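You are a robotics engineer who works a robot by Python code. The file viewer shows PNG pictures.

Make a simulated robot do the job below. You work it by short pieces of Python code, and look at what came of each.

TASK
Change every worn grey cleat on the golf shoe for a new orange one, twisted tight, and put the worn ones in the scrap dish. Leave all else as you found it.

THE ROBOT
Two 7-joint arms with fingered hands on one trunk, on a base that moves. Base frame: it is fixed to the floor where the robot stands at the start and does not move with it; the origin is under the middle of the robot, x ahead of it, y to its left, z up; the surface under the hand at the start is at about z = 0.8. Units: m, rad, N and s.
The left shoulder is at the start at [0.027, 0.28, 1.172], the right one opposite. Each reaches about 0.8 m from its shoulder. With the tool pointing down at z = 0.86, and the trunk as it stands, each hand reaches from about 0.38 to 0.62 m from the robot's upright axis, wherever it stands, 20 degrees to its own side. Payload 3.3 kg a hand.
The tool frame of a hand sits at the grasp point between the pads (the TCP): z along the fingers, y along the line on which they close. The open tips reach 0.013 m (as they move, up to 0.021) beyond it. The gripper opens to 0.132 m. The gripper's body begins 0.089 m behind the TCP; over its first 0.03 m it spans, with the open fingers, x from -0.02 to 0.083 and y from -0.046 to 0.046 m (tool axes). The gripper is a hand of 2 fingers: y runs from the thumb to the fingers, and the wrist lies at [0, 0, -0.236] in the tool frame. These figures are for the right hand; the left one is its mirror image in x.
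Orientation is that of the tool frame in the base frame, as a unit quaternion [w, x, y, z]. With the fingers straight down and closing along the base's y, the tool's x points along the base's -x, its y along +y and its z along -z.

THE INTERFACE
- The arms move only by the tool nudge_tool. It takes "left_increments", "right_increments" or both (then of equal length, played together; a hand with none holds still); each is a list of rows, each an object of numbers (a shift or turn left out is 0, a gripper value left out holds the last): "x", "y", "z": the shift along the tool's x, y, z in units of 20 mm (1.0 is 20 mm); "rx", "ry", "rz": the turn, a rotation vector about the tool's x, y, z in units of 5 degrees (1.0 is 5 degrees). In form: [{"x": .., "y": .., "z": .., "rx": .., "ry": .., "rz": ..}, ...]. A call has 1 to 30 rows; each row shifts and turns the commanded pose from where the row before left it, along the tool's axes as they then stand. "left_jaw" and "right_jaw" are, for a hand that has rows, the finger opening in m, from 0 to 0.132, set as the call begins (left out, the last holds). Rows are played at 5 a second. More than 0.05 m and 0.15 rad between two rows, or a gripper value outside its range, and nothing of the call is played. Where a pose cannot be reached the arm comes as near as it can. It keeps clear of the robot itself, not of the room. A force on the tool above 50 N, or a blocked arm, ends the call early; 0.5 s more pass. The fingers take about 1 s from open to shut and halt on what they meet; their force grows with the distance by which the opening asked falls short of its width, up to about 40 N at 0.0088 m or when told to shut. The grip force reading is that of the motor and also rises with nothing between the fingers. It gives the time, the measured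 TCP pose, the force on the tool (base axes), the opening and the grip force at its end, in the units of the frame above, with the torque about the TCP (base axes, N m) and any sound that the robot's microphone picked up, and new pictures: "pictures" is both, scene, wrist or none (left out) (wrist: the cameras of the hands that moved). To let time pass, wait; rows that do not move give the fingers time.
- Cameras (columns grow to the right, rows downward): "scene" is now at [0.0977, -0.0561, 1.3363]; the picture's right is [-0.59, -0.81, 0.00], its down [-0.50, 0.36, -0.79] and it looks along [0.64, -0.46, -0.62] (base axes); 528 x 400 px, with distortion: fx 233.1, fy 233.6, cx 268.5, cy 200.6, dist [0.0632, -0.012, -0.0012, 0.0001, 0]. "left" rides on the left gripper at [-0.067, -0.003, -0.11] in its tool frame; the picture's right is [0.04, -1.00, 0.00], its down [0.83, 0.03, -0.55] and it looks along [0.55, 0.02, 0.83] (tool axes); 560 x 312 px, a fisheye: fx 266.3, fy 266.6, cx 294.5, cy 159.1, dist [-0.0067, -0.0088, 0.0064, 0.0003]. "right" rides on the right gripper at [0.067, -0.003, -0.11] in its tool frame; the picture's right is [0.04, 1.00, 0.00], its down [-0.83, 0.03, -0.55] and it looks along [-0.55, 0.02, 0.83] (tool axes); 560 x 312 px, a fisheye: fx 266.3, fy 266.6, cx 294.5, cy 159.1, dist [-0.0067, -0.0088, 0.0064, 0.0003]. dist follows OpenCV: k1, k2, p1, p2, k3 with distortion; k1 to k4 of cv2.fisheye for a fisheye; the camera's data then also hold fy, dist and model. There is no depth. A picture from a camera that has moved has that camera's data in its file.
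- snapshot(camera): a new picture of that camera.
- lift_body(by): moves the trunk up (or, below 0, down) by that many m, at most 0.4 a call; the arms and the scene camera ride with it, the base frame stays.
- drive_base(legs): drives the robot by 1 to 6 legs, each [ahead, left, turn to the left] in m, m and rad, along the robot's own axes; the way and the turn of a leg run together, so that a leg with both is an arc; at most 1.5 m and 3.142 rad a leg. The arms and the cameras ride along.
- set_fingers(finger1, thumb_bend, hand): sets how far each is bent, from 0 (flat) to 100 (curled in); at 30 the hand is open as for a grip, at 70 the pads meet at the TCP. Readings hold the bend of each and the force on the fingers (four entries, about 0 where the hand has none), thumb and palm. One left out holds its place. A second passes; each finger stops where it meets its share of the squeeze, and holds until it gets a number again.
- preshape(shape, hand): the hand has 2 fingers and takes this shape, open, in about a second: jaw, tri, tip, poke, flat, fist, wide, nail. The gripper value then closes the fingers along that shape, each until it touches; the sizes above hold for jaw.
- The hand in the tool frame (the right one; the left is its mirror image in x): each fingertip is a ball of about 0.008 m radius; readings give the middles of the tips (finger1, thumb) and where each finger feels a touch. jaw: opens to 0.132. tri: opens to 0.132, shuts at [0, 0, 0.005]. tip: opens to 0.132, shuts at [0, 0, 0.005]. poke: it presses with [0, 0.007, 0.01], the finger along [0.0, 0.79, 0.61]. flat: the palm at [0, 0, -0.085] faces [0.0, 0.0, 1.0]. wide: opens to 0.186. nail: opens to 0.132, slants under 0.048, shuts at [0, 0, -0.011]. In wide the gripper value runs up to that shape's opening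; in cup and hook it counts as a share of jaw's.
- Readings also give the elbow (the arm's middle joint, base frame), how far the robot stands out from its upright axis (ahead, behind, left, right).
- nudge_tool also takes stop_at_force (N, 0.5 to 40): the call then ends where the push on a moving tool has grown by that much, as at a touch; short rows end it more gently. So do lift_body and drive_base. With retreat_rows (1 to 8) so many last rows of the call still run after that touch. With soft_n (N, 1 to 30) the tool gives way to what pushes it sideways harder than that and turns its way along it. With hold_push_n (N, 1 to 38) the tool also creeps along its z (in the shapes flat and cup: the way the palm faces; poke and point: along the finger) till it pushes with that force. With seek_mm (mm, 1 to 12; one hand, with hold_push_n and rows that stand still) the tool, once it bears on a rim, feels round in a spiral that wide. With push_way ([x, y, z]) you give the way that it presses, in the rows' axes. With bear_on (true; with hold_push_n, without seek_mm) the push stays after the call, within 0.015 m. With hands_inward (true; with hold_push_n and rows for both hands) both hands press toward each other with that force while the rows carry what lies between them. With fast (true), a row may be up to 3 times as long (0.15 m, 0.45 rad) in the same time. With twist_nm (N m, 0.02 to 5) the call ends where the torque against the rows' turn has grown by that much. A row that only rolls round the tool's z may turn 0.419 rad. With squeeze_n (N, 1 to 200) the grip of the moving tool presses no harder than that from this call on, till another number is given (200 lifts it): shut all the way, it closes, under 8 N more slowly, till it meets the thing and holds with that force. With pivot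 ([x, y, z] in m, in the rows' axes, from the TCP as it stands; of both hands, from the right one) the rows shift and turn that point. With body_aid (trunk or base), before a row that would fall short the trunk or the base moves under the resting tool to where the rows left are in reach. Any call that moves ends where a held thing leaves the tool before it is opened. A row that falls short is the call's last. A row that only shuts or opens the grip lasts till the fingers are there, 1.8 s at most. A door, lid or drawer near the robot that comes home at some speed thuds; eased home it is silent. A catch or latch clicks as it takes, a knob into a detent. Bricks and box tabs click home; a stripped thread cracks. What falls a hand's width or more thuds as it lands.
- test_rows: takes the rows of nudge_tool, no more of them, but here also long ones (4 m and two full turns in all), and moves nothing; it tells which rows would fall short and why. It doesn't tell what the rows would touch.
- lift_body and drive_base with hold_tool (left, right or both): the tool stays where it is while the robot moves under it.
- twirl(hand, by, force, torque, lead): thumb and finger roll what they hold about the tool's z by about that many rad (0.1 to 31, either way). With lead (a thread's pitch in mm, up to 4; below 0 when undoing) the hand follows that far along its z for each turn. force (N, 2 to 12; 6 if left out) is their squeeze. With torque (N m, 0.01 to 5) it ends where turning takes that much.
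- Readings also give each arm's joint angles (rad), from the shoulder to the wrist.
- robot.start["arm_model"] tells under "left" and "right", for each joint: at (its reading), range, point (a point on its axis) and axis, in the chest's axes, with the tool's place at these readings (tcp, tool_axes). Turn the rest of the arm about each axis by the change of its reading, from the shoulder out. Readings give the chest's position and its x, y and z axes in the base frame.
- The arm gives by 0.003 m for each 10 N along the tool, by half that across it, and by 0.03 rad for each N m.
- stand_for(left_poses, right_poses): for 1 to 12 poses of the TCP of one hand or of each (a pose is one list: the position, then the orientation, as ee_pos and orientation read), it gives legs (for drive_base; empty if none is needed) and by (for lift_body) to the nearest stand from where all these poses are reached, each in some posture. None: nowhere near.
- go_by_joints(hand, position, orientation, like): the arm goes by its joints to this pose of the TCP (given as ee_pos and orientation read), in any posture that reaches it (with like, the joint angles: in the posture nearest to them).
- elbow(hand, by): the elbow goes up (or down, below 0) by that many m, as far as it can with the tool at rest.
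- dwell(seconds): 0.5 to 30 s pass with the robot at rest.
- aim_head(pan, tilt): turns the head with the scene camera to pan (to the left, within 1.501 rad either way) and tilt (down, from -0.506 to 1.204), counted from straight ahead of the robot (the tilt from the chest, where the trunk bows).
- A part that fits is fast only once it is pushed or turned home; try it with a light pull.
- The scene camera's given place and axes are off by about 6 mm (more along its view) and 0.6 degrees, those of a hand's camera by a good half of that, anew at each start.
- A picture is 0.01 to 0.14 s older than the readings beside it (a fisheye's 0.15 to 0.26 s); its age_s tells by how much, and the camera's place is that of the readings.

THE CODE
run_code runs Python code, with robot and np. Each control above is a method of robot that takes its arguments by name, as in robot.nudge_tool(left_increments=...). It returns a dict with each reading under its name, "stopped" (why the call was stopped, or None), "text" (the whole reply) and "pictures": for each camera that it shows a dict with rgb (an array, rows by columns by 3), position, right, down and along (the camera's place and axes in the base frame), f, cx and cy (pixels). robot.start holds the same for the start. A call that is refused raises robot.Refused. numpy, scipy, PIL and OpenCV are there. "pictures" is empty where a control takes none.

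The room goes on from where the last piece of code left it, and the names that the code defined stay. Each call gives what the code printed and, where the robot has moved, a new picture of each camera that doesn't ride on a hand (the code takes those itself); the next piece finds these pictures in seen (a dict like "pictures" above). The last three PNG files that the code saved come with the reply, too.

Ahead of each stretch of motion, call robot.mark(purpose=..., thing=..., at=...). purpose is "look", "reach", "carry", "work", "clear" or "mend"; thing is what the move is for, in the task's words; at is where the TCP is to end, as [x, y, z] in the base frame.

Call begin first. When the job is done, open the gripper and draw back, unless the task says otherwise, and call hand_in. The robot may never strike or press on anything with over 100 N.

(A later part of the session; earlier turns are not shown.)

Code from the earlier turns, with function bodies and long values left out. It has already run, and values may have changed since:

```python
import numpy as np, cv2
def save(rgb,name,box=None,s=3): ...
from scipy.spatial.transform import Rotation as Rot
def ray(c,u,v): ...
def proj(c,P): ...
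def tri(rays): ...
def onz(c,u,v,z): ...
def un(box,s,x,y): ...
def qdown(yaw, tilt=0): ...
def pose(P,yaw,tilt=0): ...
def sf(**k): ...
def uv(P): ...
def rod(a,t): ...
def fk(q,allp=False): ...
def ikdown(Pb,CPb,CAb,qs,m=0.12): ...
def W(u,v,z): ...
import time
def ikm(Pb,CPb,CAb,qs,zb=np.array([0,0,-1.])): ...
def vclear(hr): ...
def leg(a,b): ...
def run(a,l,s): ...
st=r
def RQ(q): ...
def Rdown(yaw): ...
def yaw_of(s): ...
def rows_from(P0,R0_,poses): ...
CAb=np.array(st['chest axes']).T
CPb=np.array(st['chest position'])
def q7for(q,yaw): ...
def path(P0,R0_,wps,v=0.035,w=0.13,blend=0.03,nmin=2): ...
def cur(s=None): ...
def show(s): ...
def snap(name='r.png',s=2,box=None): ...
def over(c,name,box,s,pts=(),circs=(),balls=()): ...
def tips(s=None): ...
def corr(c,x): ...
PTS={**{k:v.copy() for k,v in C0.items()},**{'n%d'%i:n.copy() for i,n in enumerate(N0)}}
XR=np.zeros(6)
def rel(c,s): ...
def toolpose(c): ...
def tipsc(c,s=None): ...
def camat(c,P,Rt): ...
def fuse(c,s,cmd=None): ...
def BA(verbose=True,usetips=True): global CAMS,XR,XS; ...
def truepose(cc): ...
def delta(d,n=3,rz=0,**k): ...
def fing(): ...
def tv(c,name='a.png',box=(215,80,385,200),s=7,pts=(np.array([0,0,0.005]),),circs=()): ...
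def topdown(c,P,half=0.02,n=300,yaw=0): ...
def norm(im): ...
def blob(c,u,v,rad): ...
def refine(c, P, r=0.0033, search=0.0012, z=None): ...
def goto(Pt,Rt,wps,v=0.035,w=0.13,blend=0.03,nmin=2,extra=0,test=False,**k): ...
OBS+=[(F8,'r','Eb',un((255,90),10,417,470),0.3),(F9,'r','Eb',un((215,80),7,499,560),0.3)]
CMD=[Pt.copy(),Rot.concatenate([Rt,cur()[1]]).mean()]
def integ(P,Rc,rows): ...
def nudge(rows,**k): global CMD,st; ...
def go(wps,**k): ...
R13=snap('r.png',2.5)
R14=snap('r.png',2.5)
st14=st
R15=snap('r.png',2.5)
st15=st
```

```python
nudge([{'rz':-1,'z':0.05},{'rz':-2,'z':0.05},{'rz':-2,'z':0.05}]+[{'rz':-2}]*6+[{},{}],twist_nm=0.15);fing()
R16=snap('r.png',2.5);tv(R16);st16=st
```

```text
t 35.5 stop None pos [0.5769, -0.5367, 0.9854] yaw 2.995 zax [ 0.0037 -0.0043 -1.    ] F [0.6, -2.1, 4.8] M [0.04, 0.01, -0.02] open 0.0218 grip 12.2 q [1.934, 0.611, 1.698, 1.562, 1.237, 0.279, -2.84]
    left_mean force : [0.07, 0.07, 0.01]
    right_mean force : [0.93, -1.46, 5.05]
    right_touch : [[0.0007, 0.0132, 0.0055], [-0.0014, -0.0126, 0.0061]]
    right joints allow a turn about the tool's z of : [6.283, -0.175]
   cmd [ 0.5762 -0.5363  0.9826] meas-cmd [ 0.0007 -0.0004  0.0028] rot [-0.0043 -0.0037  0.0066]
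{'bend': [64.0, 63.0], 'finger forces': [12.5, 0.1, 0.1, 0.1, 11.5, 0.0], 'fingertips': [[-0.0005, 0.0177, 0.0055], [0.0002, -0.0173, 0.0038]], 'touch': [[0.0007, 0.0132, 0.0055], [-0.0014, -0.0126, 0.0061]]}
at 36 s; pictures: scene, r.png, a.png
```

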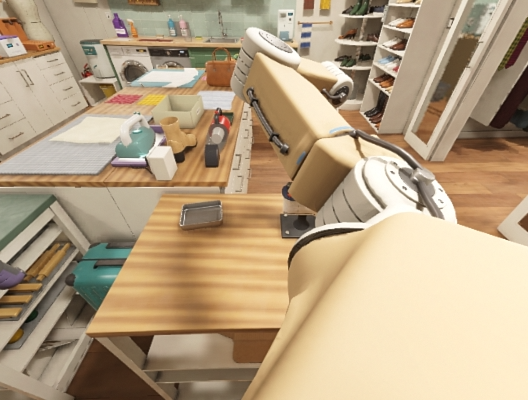

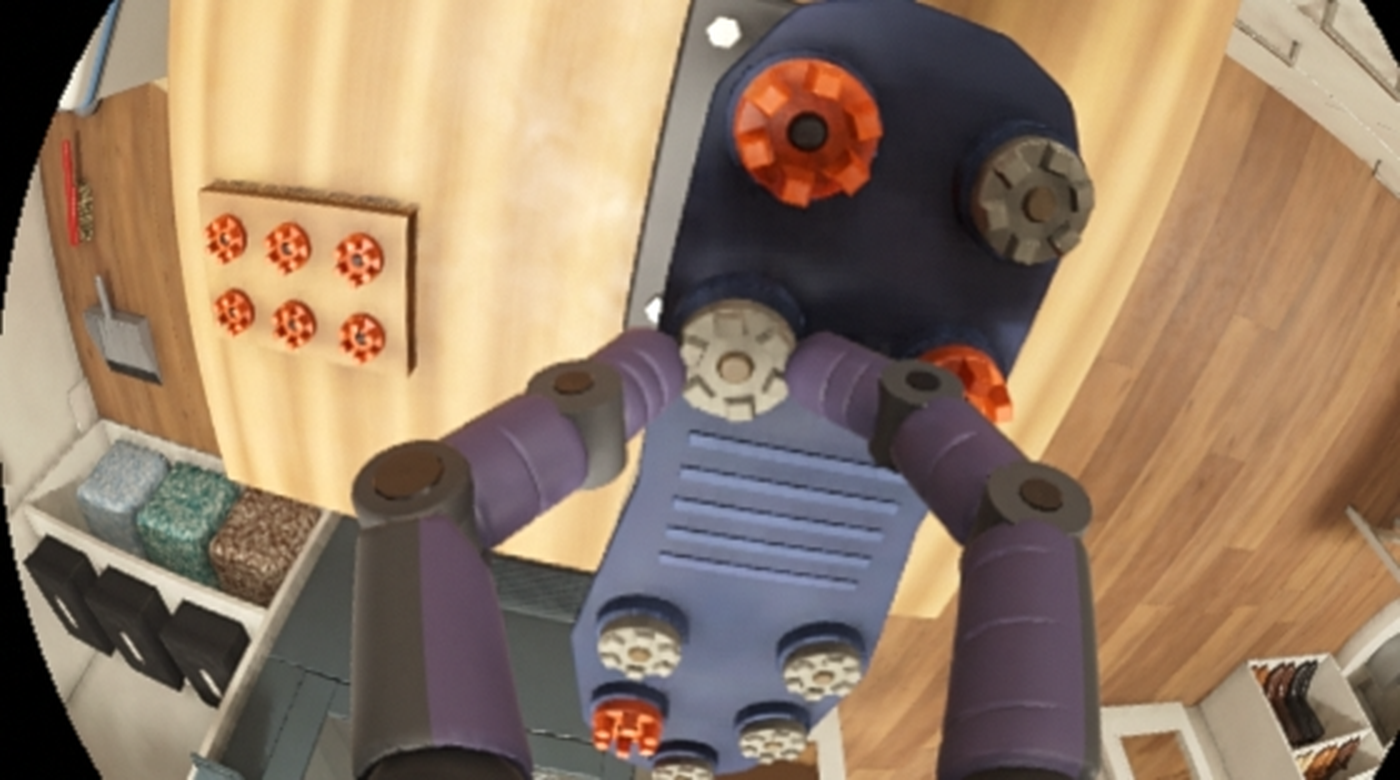

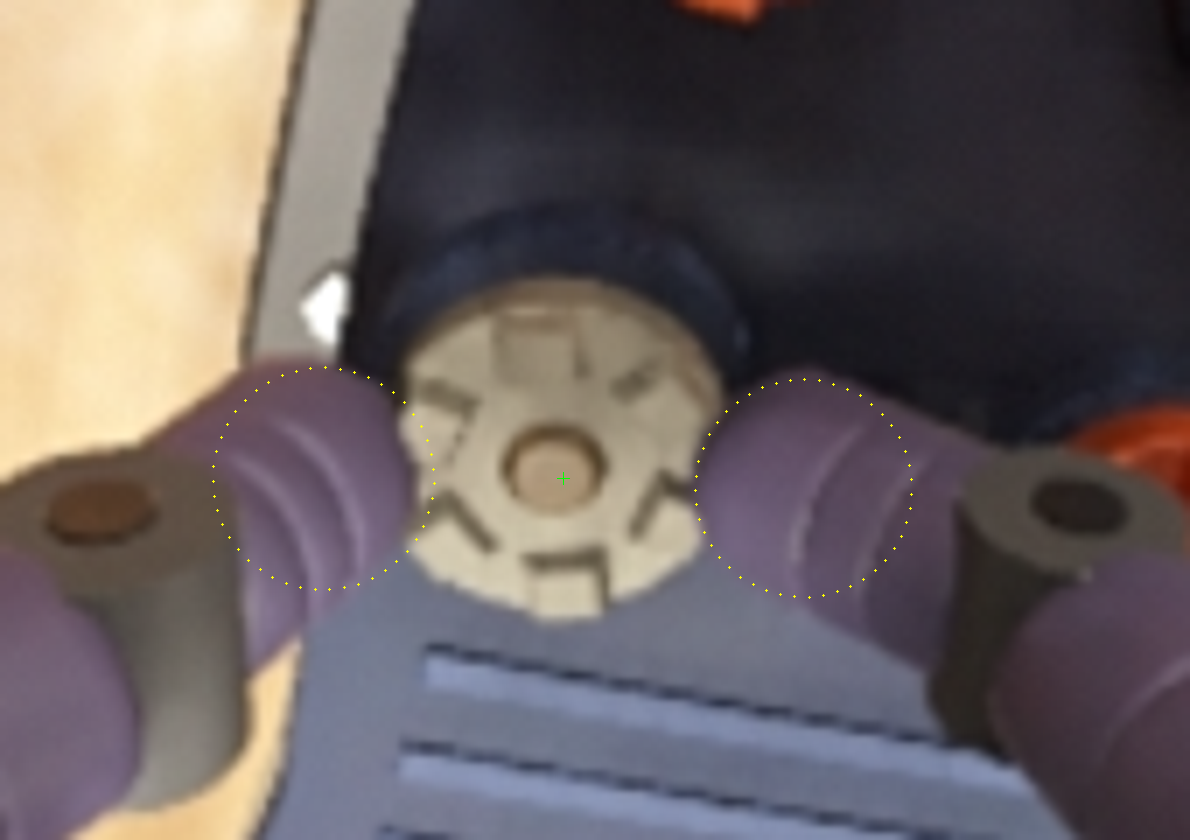

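```python
nudge([{'z':0.03},{}],right_jaw=0.0265);fing()
nudge([{},{},{}],right_jaw=0.0,squeeze_n=18);fing()
R17=snap('r.png',2.5);tv(R17,'b.png');st17=st
nudge([{'z':-0.08}]*6,stop_at_force=9);fing()
R18=snap('r.png',2.5);tv(R18)
```

```text
t 38.1 stop None pos [0.5774, -0.5378, 0.9819] yaw 2.995 zax [ 0.0037 -0.0043 -1.    ] F [-0.2, 0.4, -0.6] M [-0.01, 0.0, 0.0] open 0.0264 grip 0.1 q [1.925, 0.613, 1.707, 1.559, 1.236, 0.276, -2.836]
    right_touch : [[0.0014, 0.0116, 0.005], [-0.0013, -0.0129, 0.004]]
    right joints allow a turn about the tool's z of : [6.283, -0.175]
   cmd [ 0.5762 -0.5363  0.982 ] meas-cmd [ 0.0012 -0.0015 -0.0001] rot [-0.0043 -0.0037  0.0066]
{'bend': [63.0, 62.0], 'finger forces': [0.4, 0.1, 0.0, 0.0, 0.4, 0.1], 'fingertips': [[0.0, 0.0198, 0.0052], [0.0002, -0.0217, 0.0041]], 'touch': [[0.0014, 0.0116, 0.005], [-0.0013, -0.0129, 0.004]]}
t 39.1 stop None pos [0.5771, -0.5373, 0.9816] yaw 2.995 zax [ 0.0037 -0.0043 -1.    ] F [0.3, 0.5, 0.1] M [0.0, 0.03, 0.02] open 0.0239 grip 18.1 q [1.923, 0.613, 1.707, 1.56, 1.236, 0.274, -2.838]
    left_mean force : [0.03, -0.05, -0.21]
    right_mean force : [-0.08, -0.21, 0.13]
    right_touch : [[0.0, 0.012, 0.004], [0.001, -0.0132, 0.0037]]
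    right joints allow a turn about the tool's z of : [6.283, -0.175]
   cmd [ 0.5762 -0.5363  0.982 ] meas-cmd [ 0.0009 -0.001  -0.0004] rot [-0.0043 -0.0037  0.0066]
{'bend': [65.0, 63.0], 'finger forces': [15.7, 0.1, 0.0, 0.1, 15.4, 0.0], 'fingertips': [[0.0003, 0.0165, 0.0042], [0.0004, -0.0181, 0.0045]], 'touch': [[0.0, 0.012, 0.004], [0.001, -0.0132, 0.0037]]}
t 40.6 stop None pos [0.5764, -0.5369, 0.9909] yaw 2.993 zax [ 0.0018 -0.0021 -1.    ] F [-0.7, 0.8, 0.0] M [-0.01, -0.01, 0.02] open 0.0238 grip 17.8 q [1.944, 0.607, 1.681, 1.559, 1.25, 0.293, -2.834]
    right_touch : [[0.0004, 0.0115, 0.0035], [0.0006, -0.0128, 0.0036]]
    right joints allow a turn about the tool's z of : [6.283, -0.175]
   cmd [ 0.5762 -0.5363  0.9916] meas-cmd [ 0.0002 -0.0006 -0.0007] rot [-0.0021 -0.0018  0.0046]
{'bend': [65.0, 63.0], 'finger forces': [15.5, 0.0, 0.1, 0.0, 15.6, 0.1], 'fingertips': [[0.0003, 0.0165, 0.0042], [0.0004, -0.0181, 0.0045]], 'touch': [[0.0004, 0.0115, 0.0035], [0.0006, -0.0128, 0.0036]]}
at 41 s; pictures: scene, b.png, r.png, a.png
```

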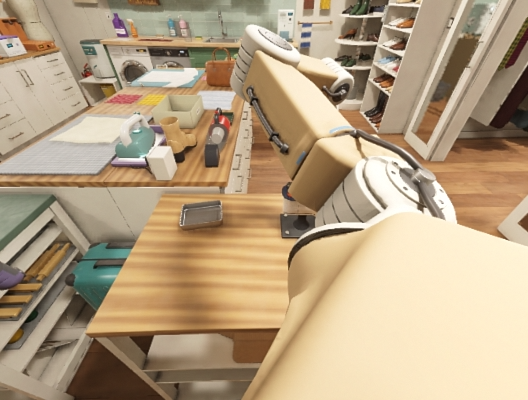

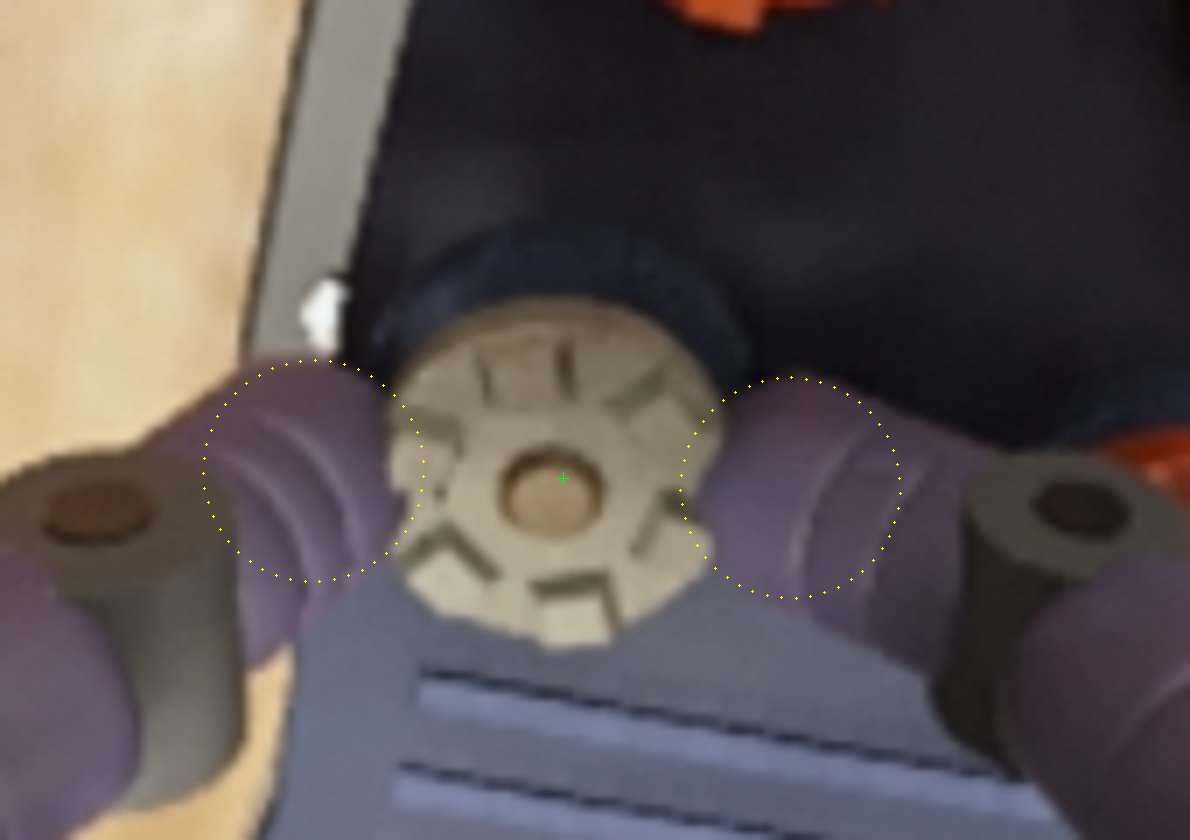

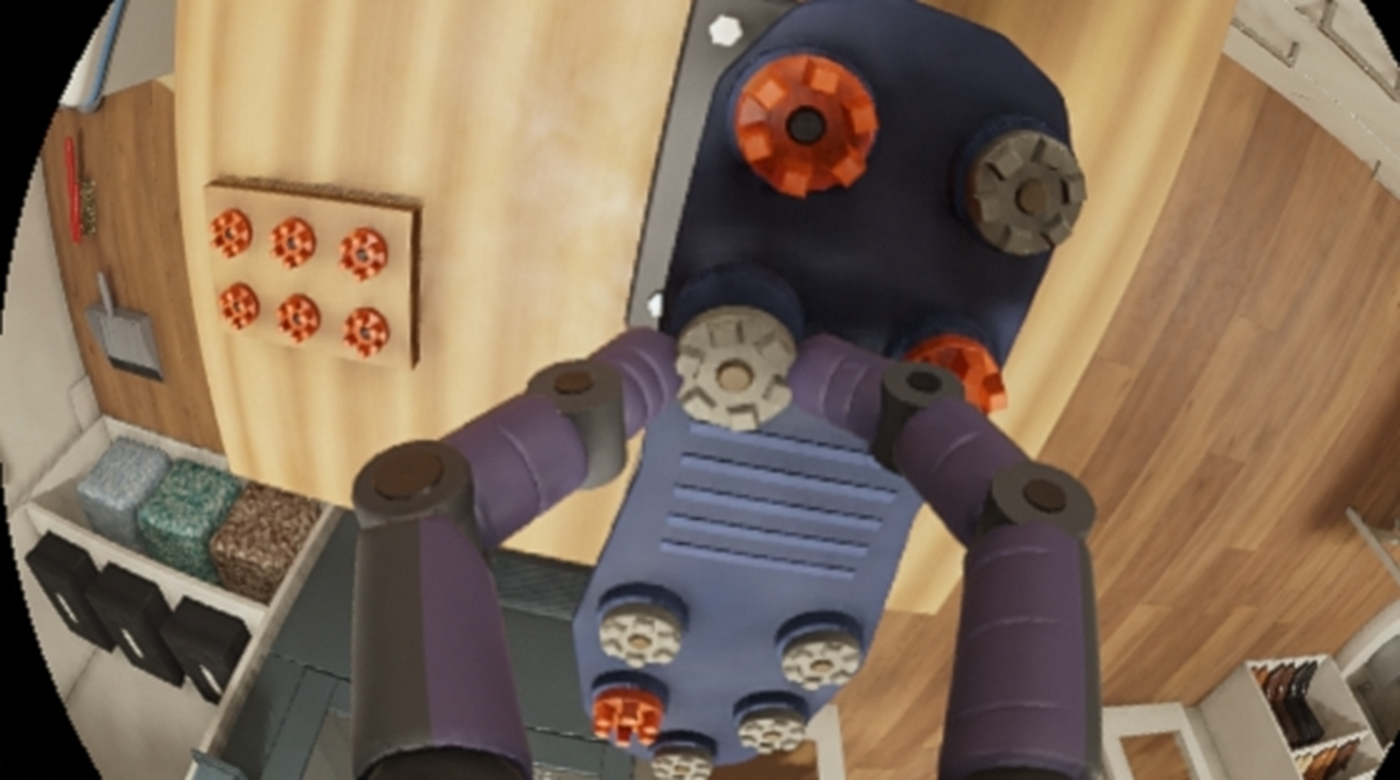

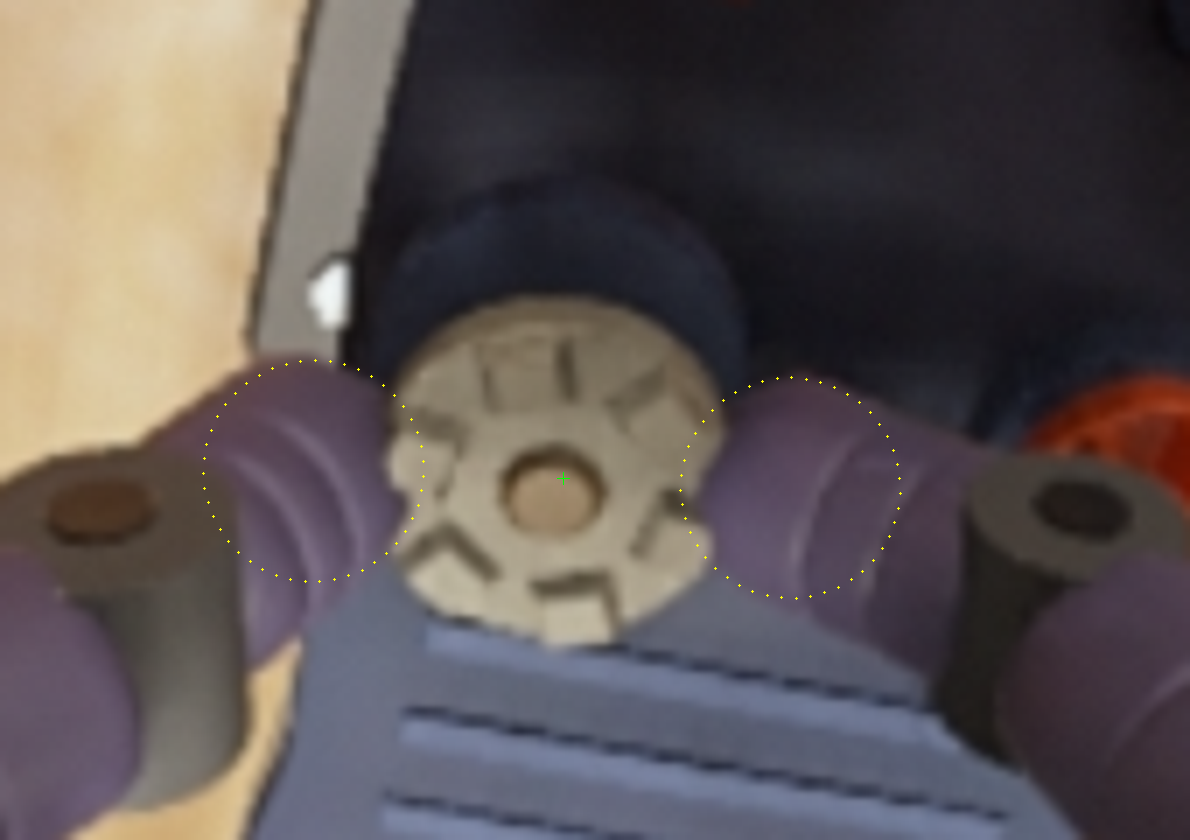

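```python
def Rtilt(yaw,t): return Rdown(yaw)*Rot.from_rotvec([0,t,0])
print(Rtilt(2.0,0.5).apply([0,0,1]),uv(Rtilt(2.0,0.5).apply([0,0,1])))
DC=np.array([1.102,-0.372]);DA=np.array([0.985,0.17]);DB=np.array([-0.17,0.985])
def dishpt(a,b,z): q=DC+a*DA+b*DB;return W(q[0],q[1],z)
for (a,b) in [(0.035,-0.018),(0.035,0.018),(-0.035,-0.018),(0,0)]:
  for t in (0.5,0.65):
    wps=[(np.r_[CMD[0][:2],1.035],CMD[1]),(W(0.88,-0.31,1.02),Rtilt(2.6,0.2)),(dishpt(a,b,0.87),Rtilt(2.0,t)),(dishpt(a,b,0.825),Rtilt(2.0,t))]
    print(a,b,t);go(wps,test=True)
```

```text
[ 0.1995 -0.4359 -0.8776] [ 0.3399 -0.3381 -0.8776]
0.035 -0.018 0.5
17 right hand would fall short: row 16, 17 (row 16: joint 3 at its end (1 is at the shoulder); short by 0.021 m and 0.017 rad; the last pose is in reach with the trunk moved by -0.15 m; with body_aid the robot looks for a place from which the rows are in reach)
right fingertips at the last pose, as now bent (base frame): [[0.918, -0.769, 0.822], [0.949, -0.755, 0.822]]
0.035 -0.018 0.65
17 every row is in reach
right fingertips at the last pose, as now bent (base frame): [[0.918, -0.77, 0.822], [0.95, -0.755, 0.822]]
0.035 0.018 0.5
17 every row is in reach
right fingertips at the last pose, as now bent (base frame): [[0.924, -0.734, 0.822], [0.956, -0.719, 0.822]]
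0.035 0.018 0.65
17 every row is in reach
right fingertips at the last pose, as now bent (base frame): [[0.924, -0.734, 0.822], [0.956, -0.72, 0.822]]
-0.035 -0.018 0.5
16 every row is in reach
right fingertips at the last pose, as now bent (base frame): [[0.849, -0.756, 0.822], [0.881, -0.742, 0.822]]
-0.035 -0.018 0.65
16 every row is in reach
right fingertips at the last pose, as now bent (base frame): [[0.849, -0.757, 0.823], [0.881, -0.742, 0.822]]
0 0 0.5
16 every row is in reach
right fingertips at the last pose, as now bent (base frame): [[0.886, -0.745, 0.822], [0.918, -0.731, 0.822]]
0 0 0.65
16 every row is in reach
right fingertips at the last pose, as now bent (base frame): [[0.887, -0.746, 0.822], [0.918, -0.731, 0.822]]
at 41 s; pictures: scene
```

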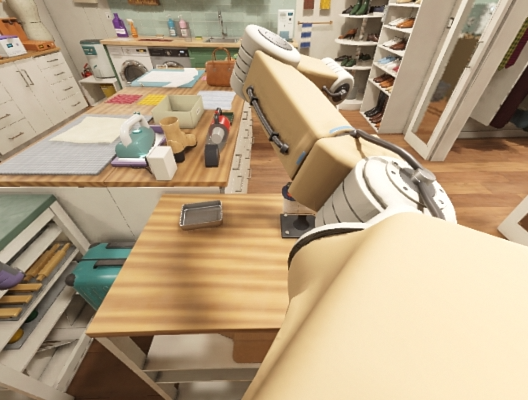

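```python
spot=dishpt(0.026,0.0,0.826);TD=0.55
robot.mark(purpose='carry',thing='worn grey cleat',at=[float(x) for x in spot])
go([(np.r_[CMD[0][:2],1.035],CMD[1]),(W(0.88,-0.31,1.02),Rtilt(2.6,0.2)),(spot+[0,0,0.04],Rtilt(2.0,TD))],extra=1)
R19=snap('r.png',2.5);st19=st
c=corr(fuse(R19,st19,CMD[0]),XR)
over(c,'a.png',(130,20,460,260),3.5,pts=[W(1.020,-0.333,0.824),W(1.040,-0.436,0.824),W(1.184,-0.412,0.824),W(1.166,-0.307,0.824),dishpt(0.026,0,0.8)])
```

```text
t 45.0 stop None pos [0.9263, -0.7408, 0.8667] yaw 2.003 zax [ 0.2154 -0.4778 -0.8517] F [-0.5, 0.4, -0.4] M [0.0, 0.01, 0.03] open 0.0236 grip 18.0 q [1.445, 0.239, 2.227, 0.763, 0.634, -0.073, -0.843]
    right_touch : [[-0.0001, 0.0131, 0.0045], [-0.0002, -0.012, 0.0037]]
    right joints allow a turn about the tool's z of : [4.014, -6.283]
   cmd [ 0.9267 -0.7402  0.866 ] meas-cmd [-0.0004 -0.0006  0.0007] rot [-0.0038  0.0043  0.0032]
at 45 s; pictures: scene, r.png, a.png
```

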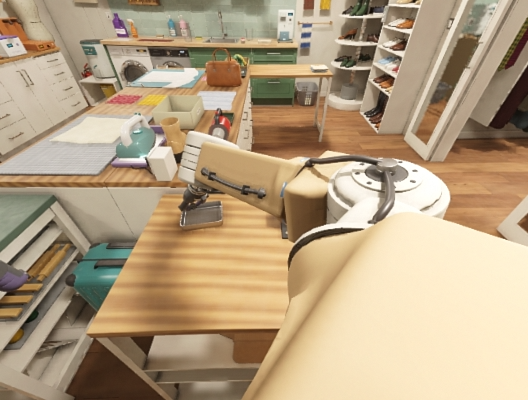

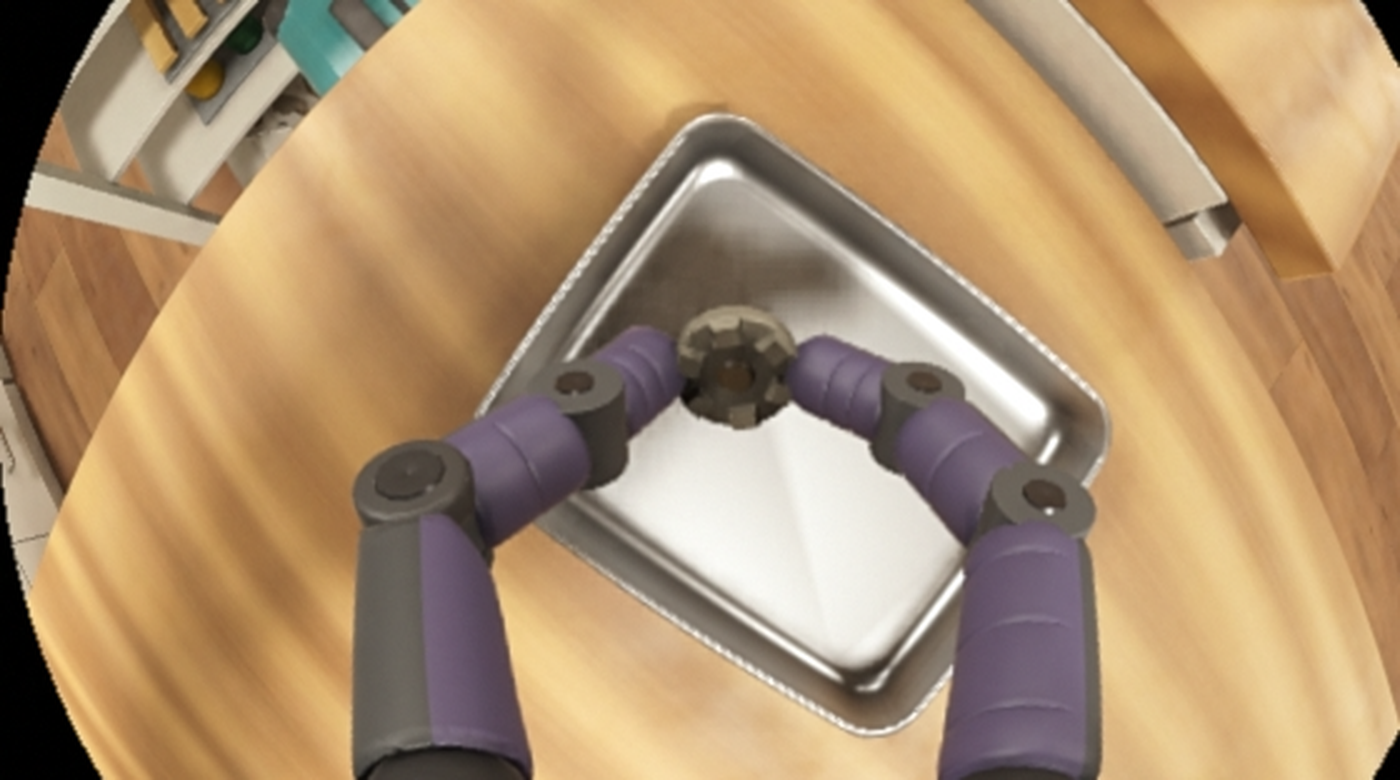

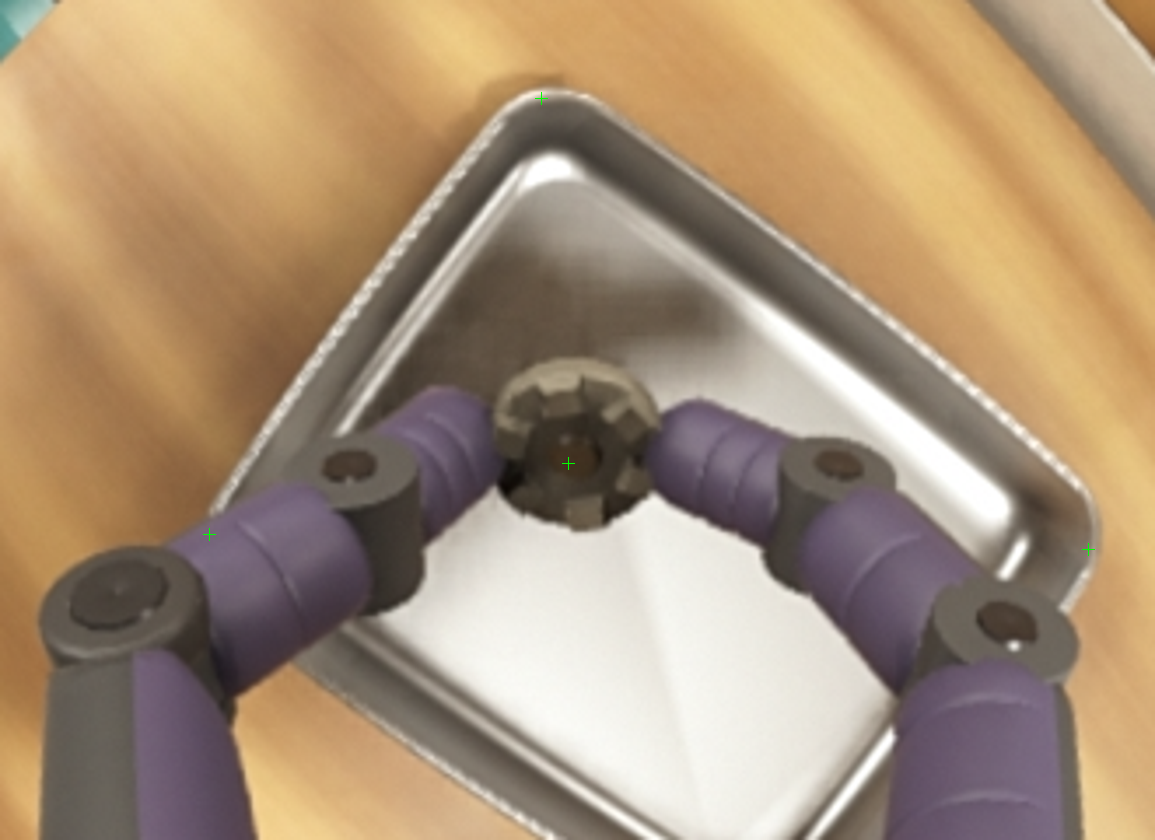

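```python
spot=dishpt(0.026,0.0,0.822)
go([(spot,Rtilt(2.0,TD))],v=0.02)
robot.mark(purpose='clear',thing='worn grey cleat',at=[float(x) for x in spot+[0,0,0.06]])
nudge([{},{}],right_jaw=0.036)
R20=snap('b.png',2)
for k in range(6): 
    q,e,m=ikm(PTS['n%d'%k]+[0,0,0.008],CPb,CAb,np.array([2.2,1.2,2,2,0.5,-0.2]));print(k,np.round(q,2),round(q7for(q,1.0),2))
tg=PTS['n3'].copy();tg[2]=0.865
wps=[(spot+[0,0,0.06],Rtilt(2.0,TD)),(W(0.85,-0.17,0.90),Rtilt(2.0,0.15)),(tg,Rdown(1.997))]
go(wps,test=True)
```

```text
t 46.5 stop None pos [0.9282, -0.7425, 0.8216] yaw 2.003 zax [ 0.2154 -0.4778 -0.8517] F [0.3, 0.9, -0.8] M [0.0, 0.02, -0.01] open 0.0224 grip 17.7 q [1.244, 0.33, 2.168, 0.412, 0.599, -0.026, -0.623]
    right_touch : [[0.0001, 0.0128, 0.0053], [0.0002, -0.0116, 0.0043]]
    right joints allow a turn about the tool's z of : [4.014, -6.283]
   cmd [ 0.9267 -0.7402  0.822 ] meas-cmd [ 0.0015 -0.0023 -0.0004] rot [-0.0038  0.0043  0.0032]
t 47.9 stop None pos [0.928, -0.7426, 0.8216] yaw 2.003 zax [ 0.2154 -0.4778 -0.8517] F [0.0, 0.8, -0.1] M [-0.02, -0.04, 0.01] open 0.0353 grip 0.0 q [1.244, 0.328, 2.168, 0.414, 0.599, -0.028, -0.625]
    left_mean force : [-0.1, 0.09, -0.23]
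    right_mean force : [0.14, 0.02, 0.08]
    right joints allow a turn about the tool's z of : [4.014, -6.283]
   cmd [ 0.9267 -0.7402  0.822 ] meas-cmd [ 0.0013 -0.0024 -0.0004] rot [-0.0038  0.0043  0.0032]
0 [ 2.33  1.23  1.99  2.01  0.43 -0.17  0.  ] -1.72
1 [ 2.3   1.28  1.96  2.14  0.5  -0.31  0.  ] -1.83
2 [ 2.28  1.37  1.93  2.25  0.59 -0.45  0.  ] -1.99
3 [ 2.43  1.2   2.1   2.08  0.22 -0.22  0.  ] -1.65
4 [ 2.42  1.25  2.07  2.22  0.27 -0.39  0.  ] -1.73
5 [ 2.4   1.34  2.04  2.33  0.35 -0.55  0.  ] -1.86
19 every row is in reach
right fingertips at the last pose, as now bent (base frame): [[0.543, -0.359, 0.859], [0.591, -0.338, 0.859]]
at 48 s; pictures: scene, b.png
```

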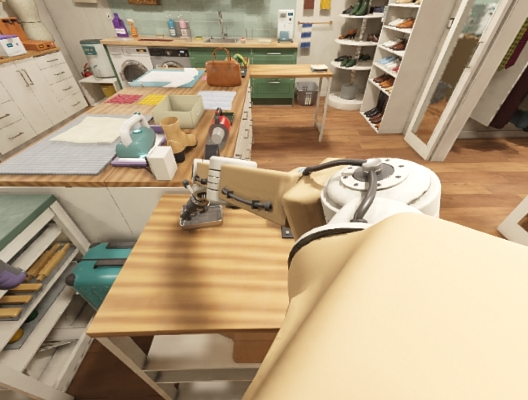

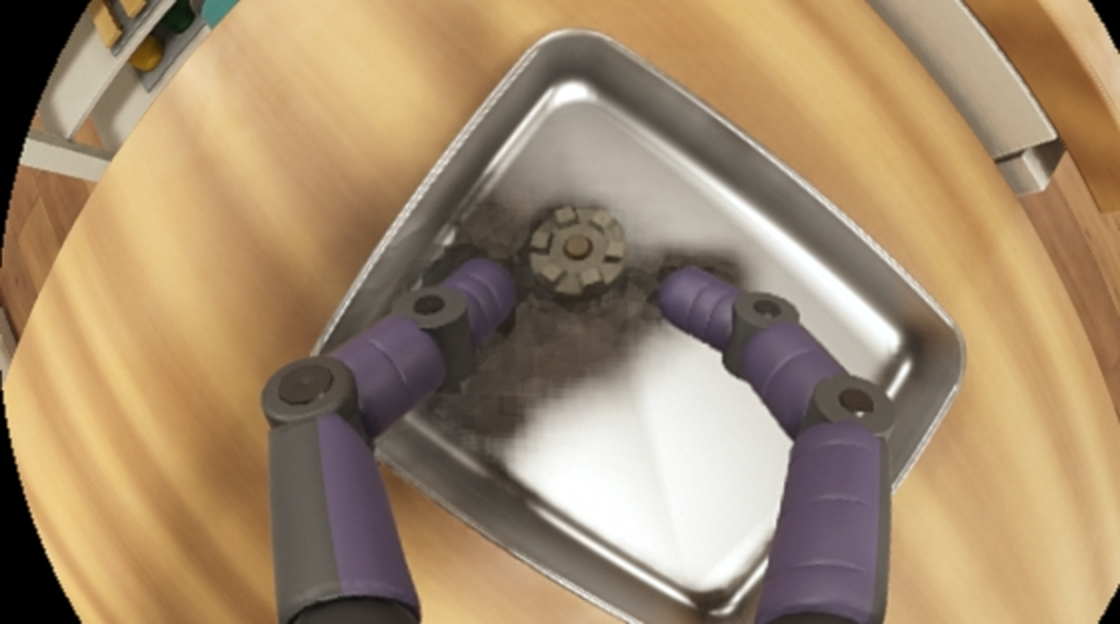

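```python
robot.mark(purpose='reach',thing='new orange cleat',at=[float(x) for x in tg])
go(wps,extra=1)
R21=snap('r.png',2.5);st21=st
F21=fuse(R21,st21,CMD[0])
over(corr(F21,XR),'a.png',(180,60,420,260),5,pts=[PTS['n%d'%i] for i in range(6)])
```

```text
t 52.9 stop None pos [0.5657, -0.3492, 0.8633] yaw 1.998 zax [-0.0026 -0.0078 -1.    ] F [0.2, -0.9, 1.1] M [0.01, 0.03, -0.01] open 0.0353 grip 0.1 q [1.492, 0.744, 2.077, 2.155, 1.229, -0.305, -2.508]
    right joints allow a turn about the tool's z of : [5.585, -0.524]
   cmd [ 0.5667 -0.3478  0.865 ] meas-cmd [-0.001  -0.0014 -0.0017] rot [-0.0078  0.0027  0.0013]
at 53 s; pictures: scene, r.png, a.png
```

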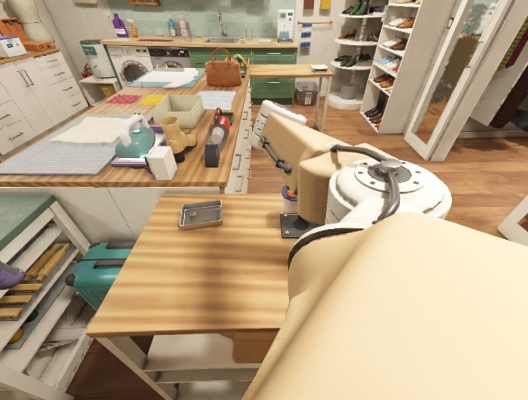

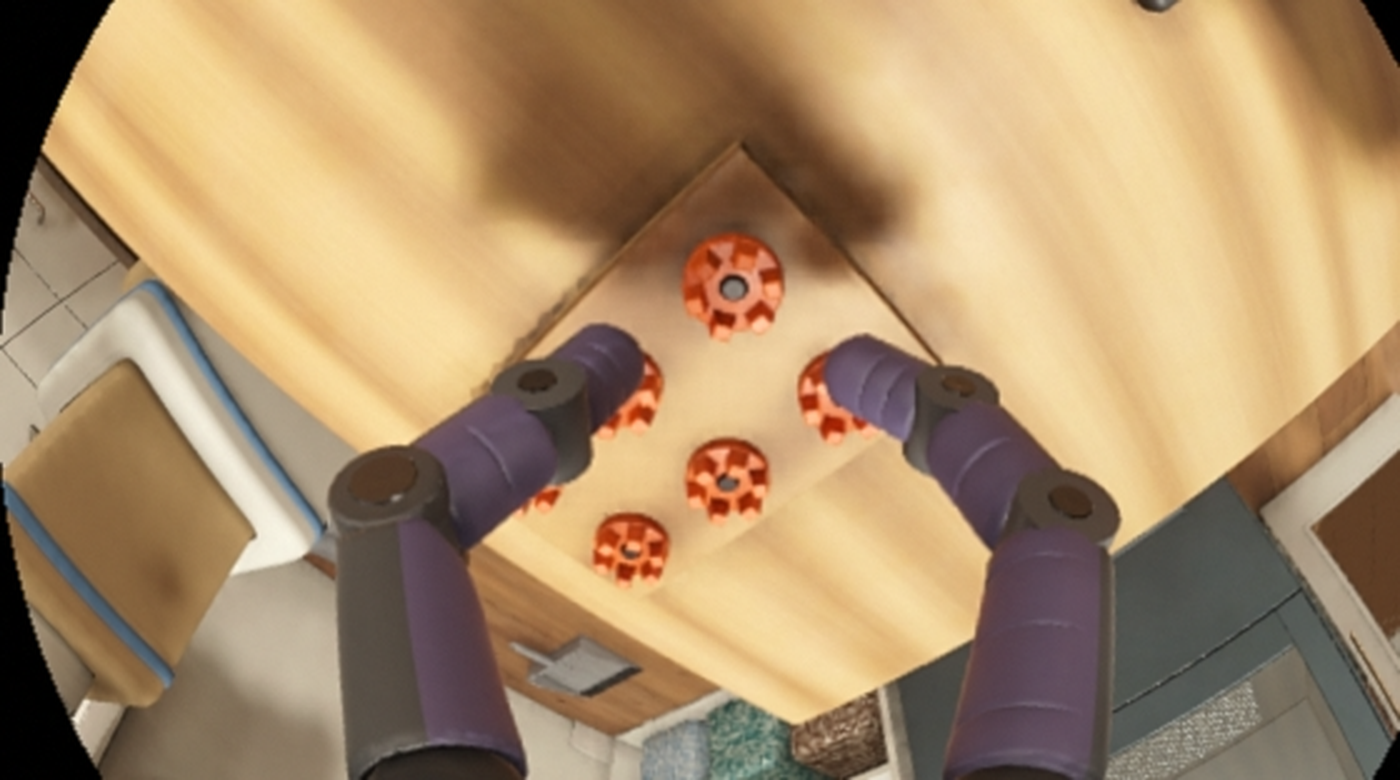

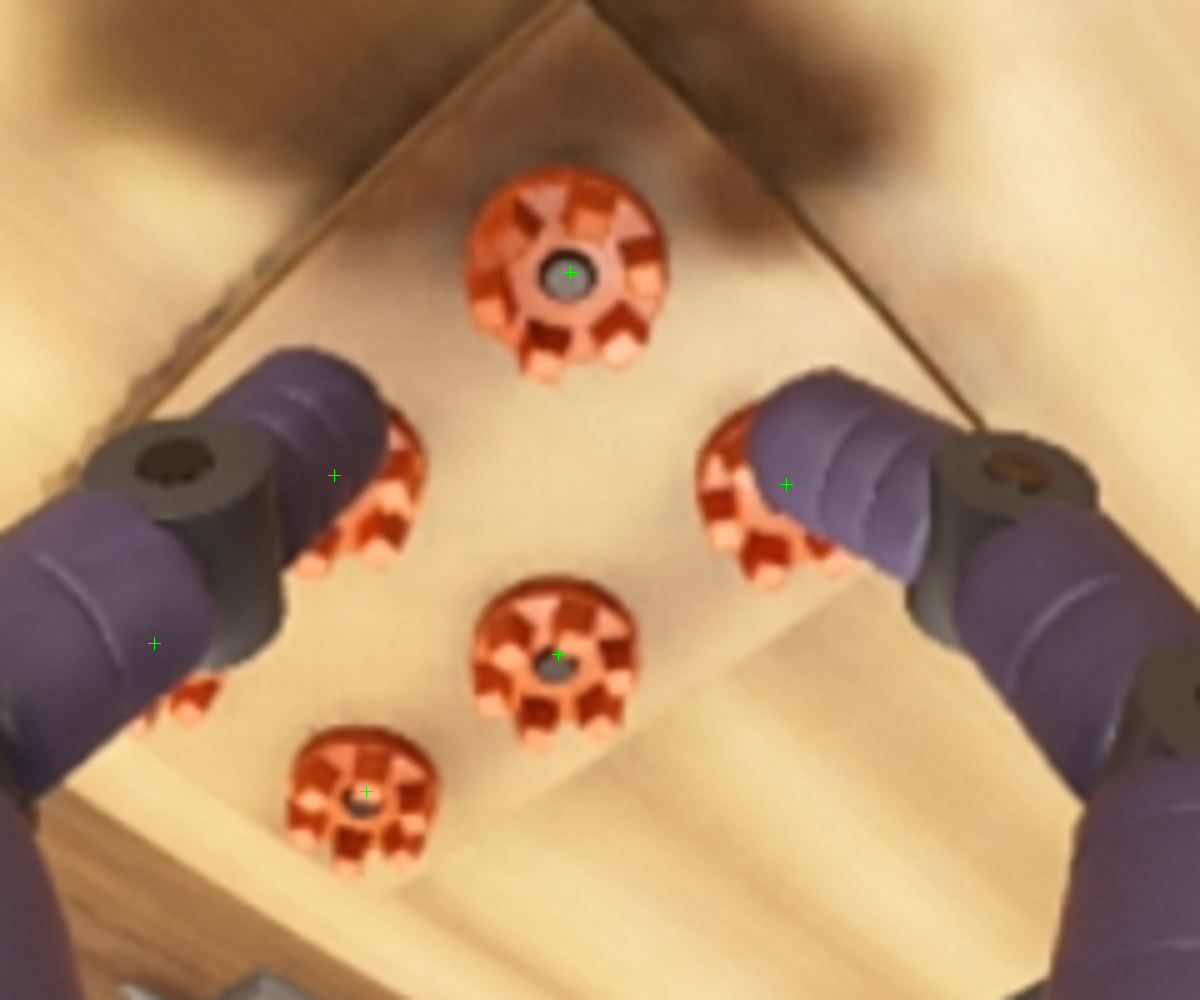

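```python
for k,q in {'n3':(567,277),'n1':(556,663),'n2':(363,801)}.items(): OBS.append((F21,'r',k,un((180,60),5,*q),0.35))
F14=fuse(R14,st14);F15=fuse(R15,st15);F16=fuse(R16,st16)
for k,q in {'o2':(570,178),'F':(413,327),'D':(1187,117),'o1':(1336,20),'n3':(1048,372),'n0':(1118,329),'n4':(1074,428),'n1':(1139,389),'n2':(1155,440)}.items(): OBS.append((F14,'r',k,un((0,0),2.5,*q),0.5))
for k,q in {'o2':(822,132),'F':(556,59),'o3':(505,291),'D':(1107,490),'C':(1231,304),'B':(1321,376),'A':(1327,476),'n3':(760,509),'n0':(834,526),'n4':(735,559),'n1':(804,575)}.items(): OBS.append((F15,'r',k,un((0,0),2.5,*q),0.5))
for k,q in {'o3':(807,132),'F':(1040,205),'D':(638,654),'C':(823,677),'B':(773,741),'n3':(357,260),'n0':(361,339),'n4':(287,248),'n1':(293,325),'n5':(225,239),'n2':(233,312)}.items(): OBS.append((F16,'r',k,un((0,0),2.5,*q),0.5))
t0=time.time();BA();print(time.time()-t0)
i21=[i for i,c in enumerate(CAMS) if c['rgb'] is R21['rgb']][0];print(truepose(CAMS[i21]),CMD[0])
```

```text
XR [ 0.0003 -0.0025 -0.002  -0.0033 -0.0001  0.0047] [0.0003 0.0004 0.0007 0.0011 0.0015 0.002 ]
XS [-0.001  -0.0012 -0.0007 -0.0014 -0.0024 -0.0049] rms 0.6731127836804404
A [ 0.3786 -0.4913  0.9772] [ 0.527  -0.327   0.9772] [0.0006 0.0005 0.0008]
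B [ 0.4079 -0.5311  0.9768] [ 0.5685 -0.354   0.9768] [0.0006 0.0004 0.0008]
C [ 0.4559 -0.551   0.9767] [ 0.6203 -0.3557  0.9767] [0.0005 0.0004 0.0008]
D [ 0.4766 -0.4946  0.977 ] [ 0.62   -0.2957  0.977 ] [0.0004 0.0003 0.0008]
E [ 0.5767 -0.5363  0.9764] [ 0.7284 -0.2995  0.9764] [0.0003 0.0003 0.0008]
Eb [ 0.5764 -0.5365  0.9779] [ 0.7282 -0.2999  0.9779] [0.0003 0.0007 0.0013]
F [ 0.6061 -0.5997  0.9764] [ 0.7781 -0.3486  0.9764] [0.0003 0.0004 0.0007]
n0 [ 0.5245 -0.3329  0.8186] [ 0.608  -0.1275  0.8186] [0.0006 0.0006 0.0011]
n1 [ 0.5399 -0.2905  0.8186] [ 0.6075 -0.0823  0.8186] [0.0006 0.0007 0.0011]
n2 [ 0.5556 -0.2481  0.8186] [ 0.6073 -0.0371  0.8186] [0.0007 0.0009 0.0011]
n3 [ 0.5668 -0.3485  0.8187] [ 0.6531 -0.1272  0.8187] [0.0005 0.0005 0.0011]
n4 [ 0.5823 -0.3061  0.8186] [ 0.6527 -0.0821  0.8186] [0.0007 0.0008 0.0011]
n5 [ 0.5975 -0.2636  0.8187] [ 0.652  -0.0369  0.8187] [0.0009 0.001  0.0011]
o1 [ 0.4273 -0.4786  0.9777] [ 0.5682 -0.298   0.9777] [0.0005 0.0004 0.0008]
o2 [ 0.5598 -0.5836  0.9764] [ 0.7291 -0.3498  0.9764] [0.0003 0.0003 0.0008]
o3 [ 0.6228 -0.5542  0.9762] [ 0.7778 -0.3002  0.9762] [0.0003 0.0003 0.0008]
[('F', 8, array([0.4, 2.5])), ('B', 8, array([ 0.3, -2.5])), ('B', 14, array([-0.4,  3.1]))]
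[[ 0.      0.0002 -0.0002]
 [-0.     -0.0002 -0.    ]
 [ 0.0003 -0.0008  0.    ]
 [ 0.      0.0002  0.    ]
 [ 0.0003 -0.      0.0015]
 [ 0.0004  0.0004 -0.0006]
 [ 0.0002 -0.0001 -0.0007]
 [-0.0011 -0.0011 -0.0005]
 [-0.0004 -0.0003  0.0001]
 [ 0.0012  0.001   0.0003]
 [-0.0005  0.0004 -0.0011]
 [ 0.0004 -0.0003  0.0002]
 [-0.0002 -0.0006 -0.    ]
 [ 0.0001  0.0006  0.0004]
 [-0.0001  0.0002  0.0002]]
1.5522501468658447
(array([ 0.566 , -0.3482,  0.8634]), Rotation.from_matrix(array([[ 0.4146, -0.91  , -0.0021],
                            [-0.91  , -0.4146, -0.007 ],
                            [ 0.0055,  0.0048, -1.    ]]))) [ 0.5667 -0.3478  0.865 ]
at 53 s; pictures: none, as the robot has not moved
```

```python
goal=np.array([0.5675,-0.3481,0.828])
robot.mark(purpose='reach',thing='new orange cleat',at=[float(x) for x in goal])
go([(goal+[0,0,0.008],Rdown(1.997))],v=0.02)
go([(goal,Rdown(1.997))],nmin=2,extra=1,stop_at_force=2.5);fing()
R22=snap('r.png',2.5);tv(R22,pts=[np.array([0,0,0.0077])]);st22=st
```

```text
t 53.9 stop None pos [0.5654, -0.3489, 0.8337] yaw 1.998 zax [ 0.0001 -0.0072 -1.    ] F [-0.4, -0.9, 0.0] M [0.0, 0.02, 0.0] open 0.0353 grip 0.1 q [1.421, 0.747, 2.206, 2.077, 1.159, -0.361, -2.431]
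    right joints allow a turn about the tool's z of : [5.585, -0.524]
   cmd [ 0.5675 -0.3481  0.836 ] meas-cmd [-0.0021 -0.0008 -0.0023] rot [-0.0072 -0.0001  0.0013]
t 55.1 stop stopped in row 3 (right hand): the force on the tool changed by as much as was asked; the commanded pose now lies on the row's line, as far along as the tool got pos [0.566, -0.3495, 0.8283] yaw 1.998 zax [ 0.0001 -0.0072 -1.    ] F [-0.2, -0.3, 0.1] M [-0.01, 0.0, 0.03] open 0.0356 grip 0.1 q [1.403, 0.745, 2.232, 2.059, 1.145, -0.374, -2.414]
    right joints allow a turn about the tool's z of : [5.585, -0.524]
    stopped in row 3 (right hand) : the force on the tool changed by as much as was asked; the commanded pose now lies on the row's line, as far along as the tool got
   cmd [ 0.5675 -0.3481  0.828 ] meas-cmd [-0.0015 -0.0014  0.0003] rot [-0.0072 -0.0001  0.0013]
{'bend': [59.0, 59.0], 'finger forces': [0.1, 0.0, 0.0, 0.1, 0.1, 0.0], 'fingertips': [[0.0005, 0.0261, 0.0044], [0.0001, -0.0277, 0.0056]]}
at 55 s; pictures: scene, r.png, a.png
```

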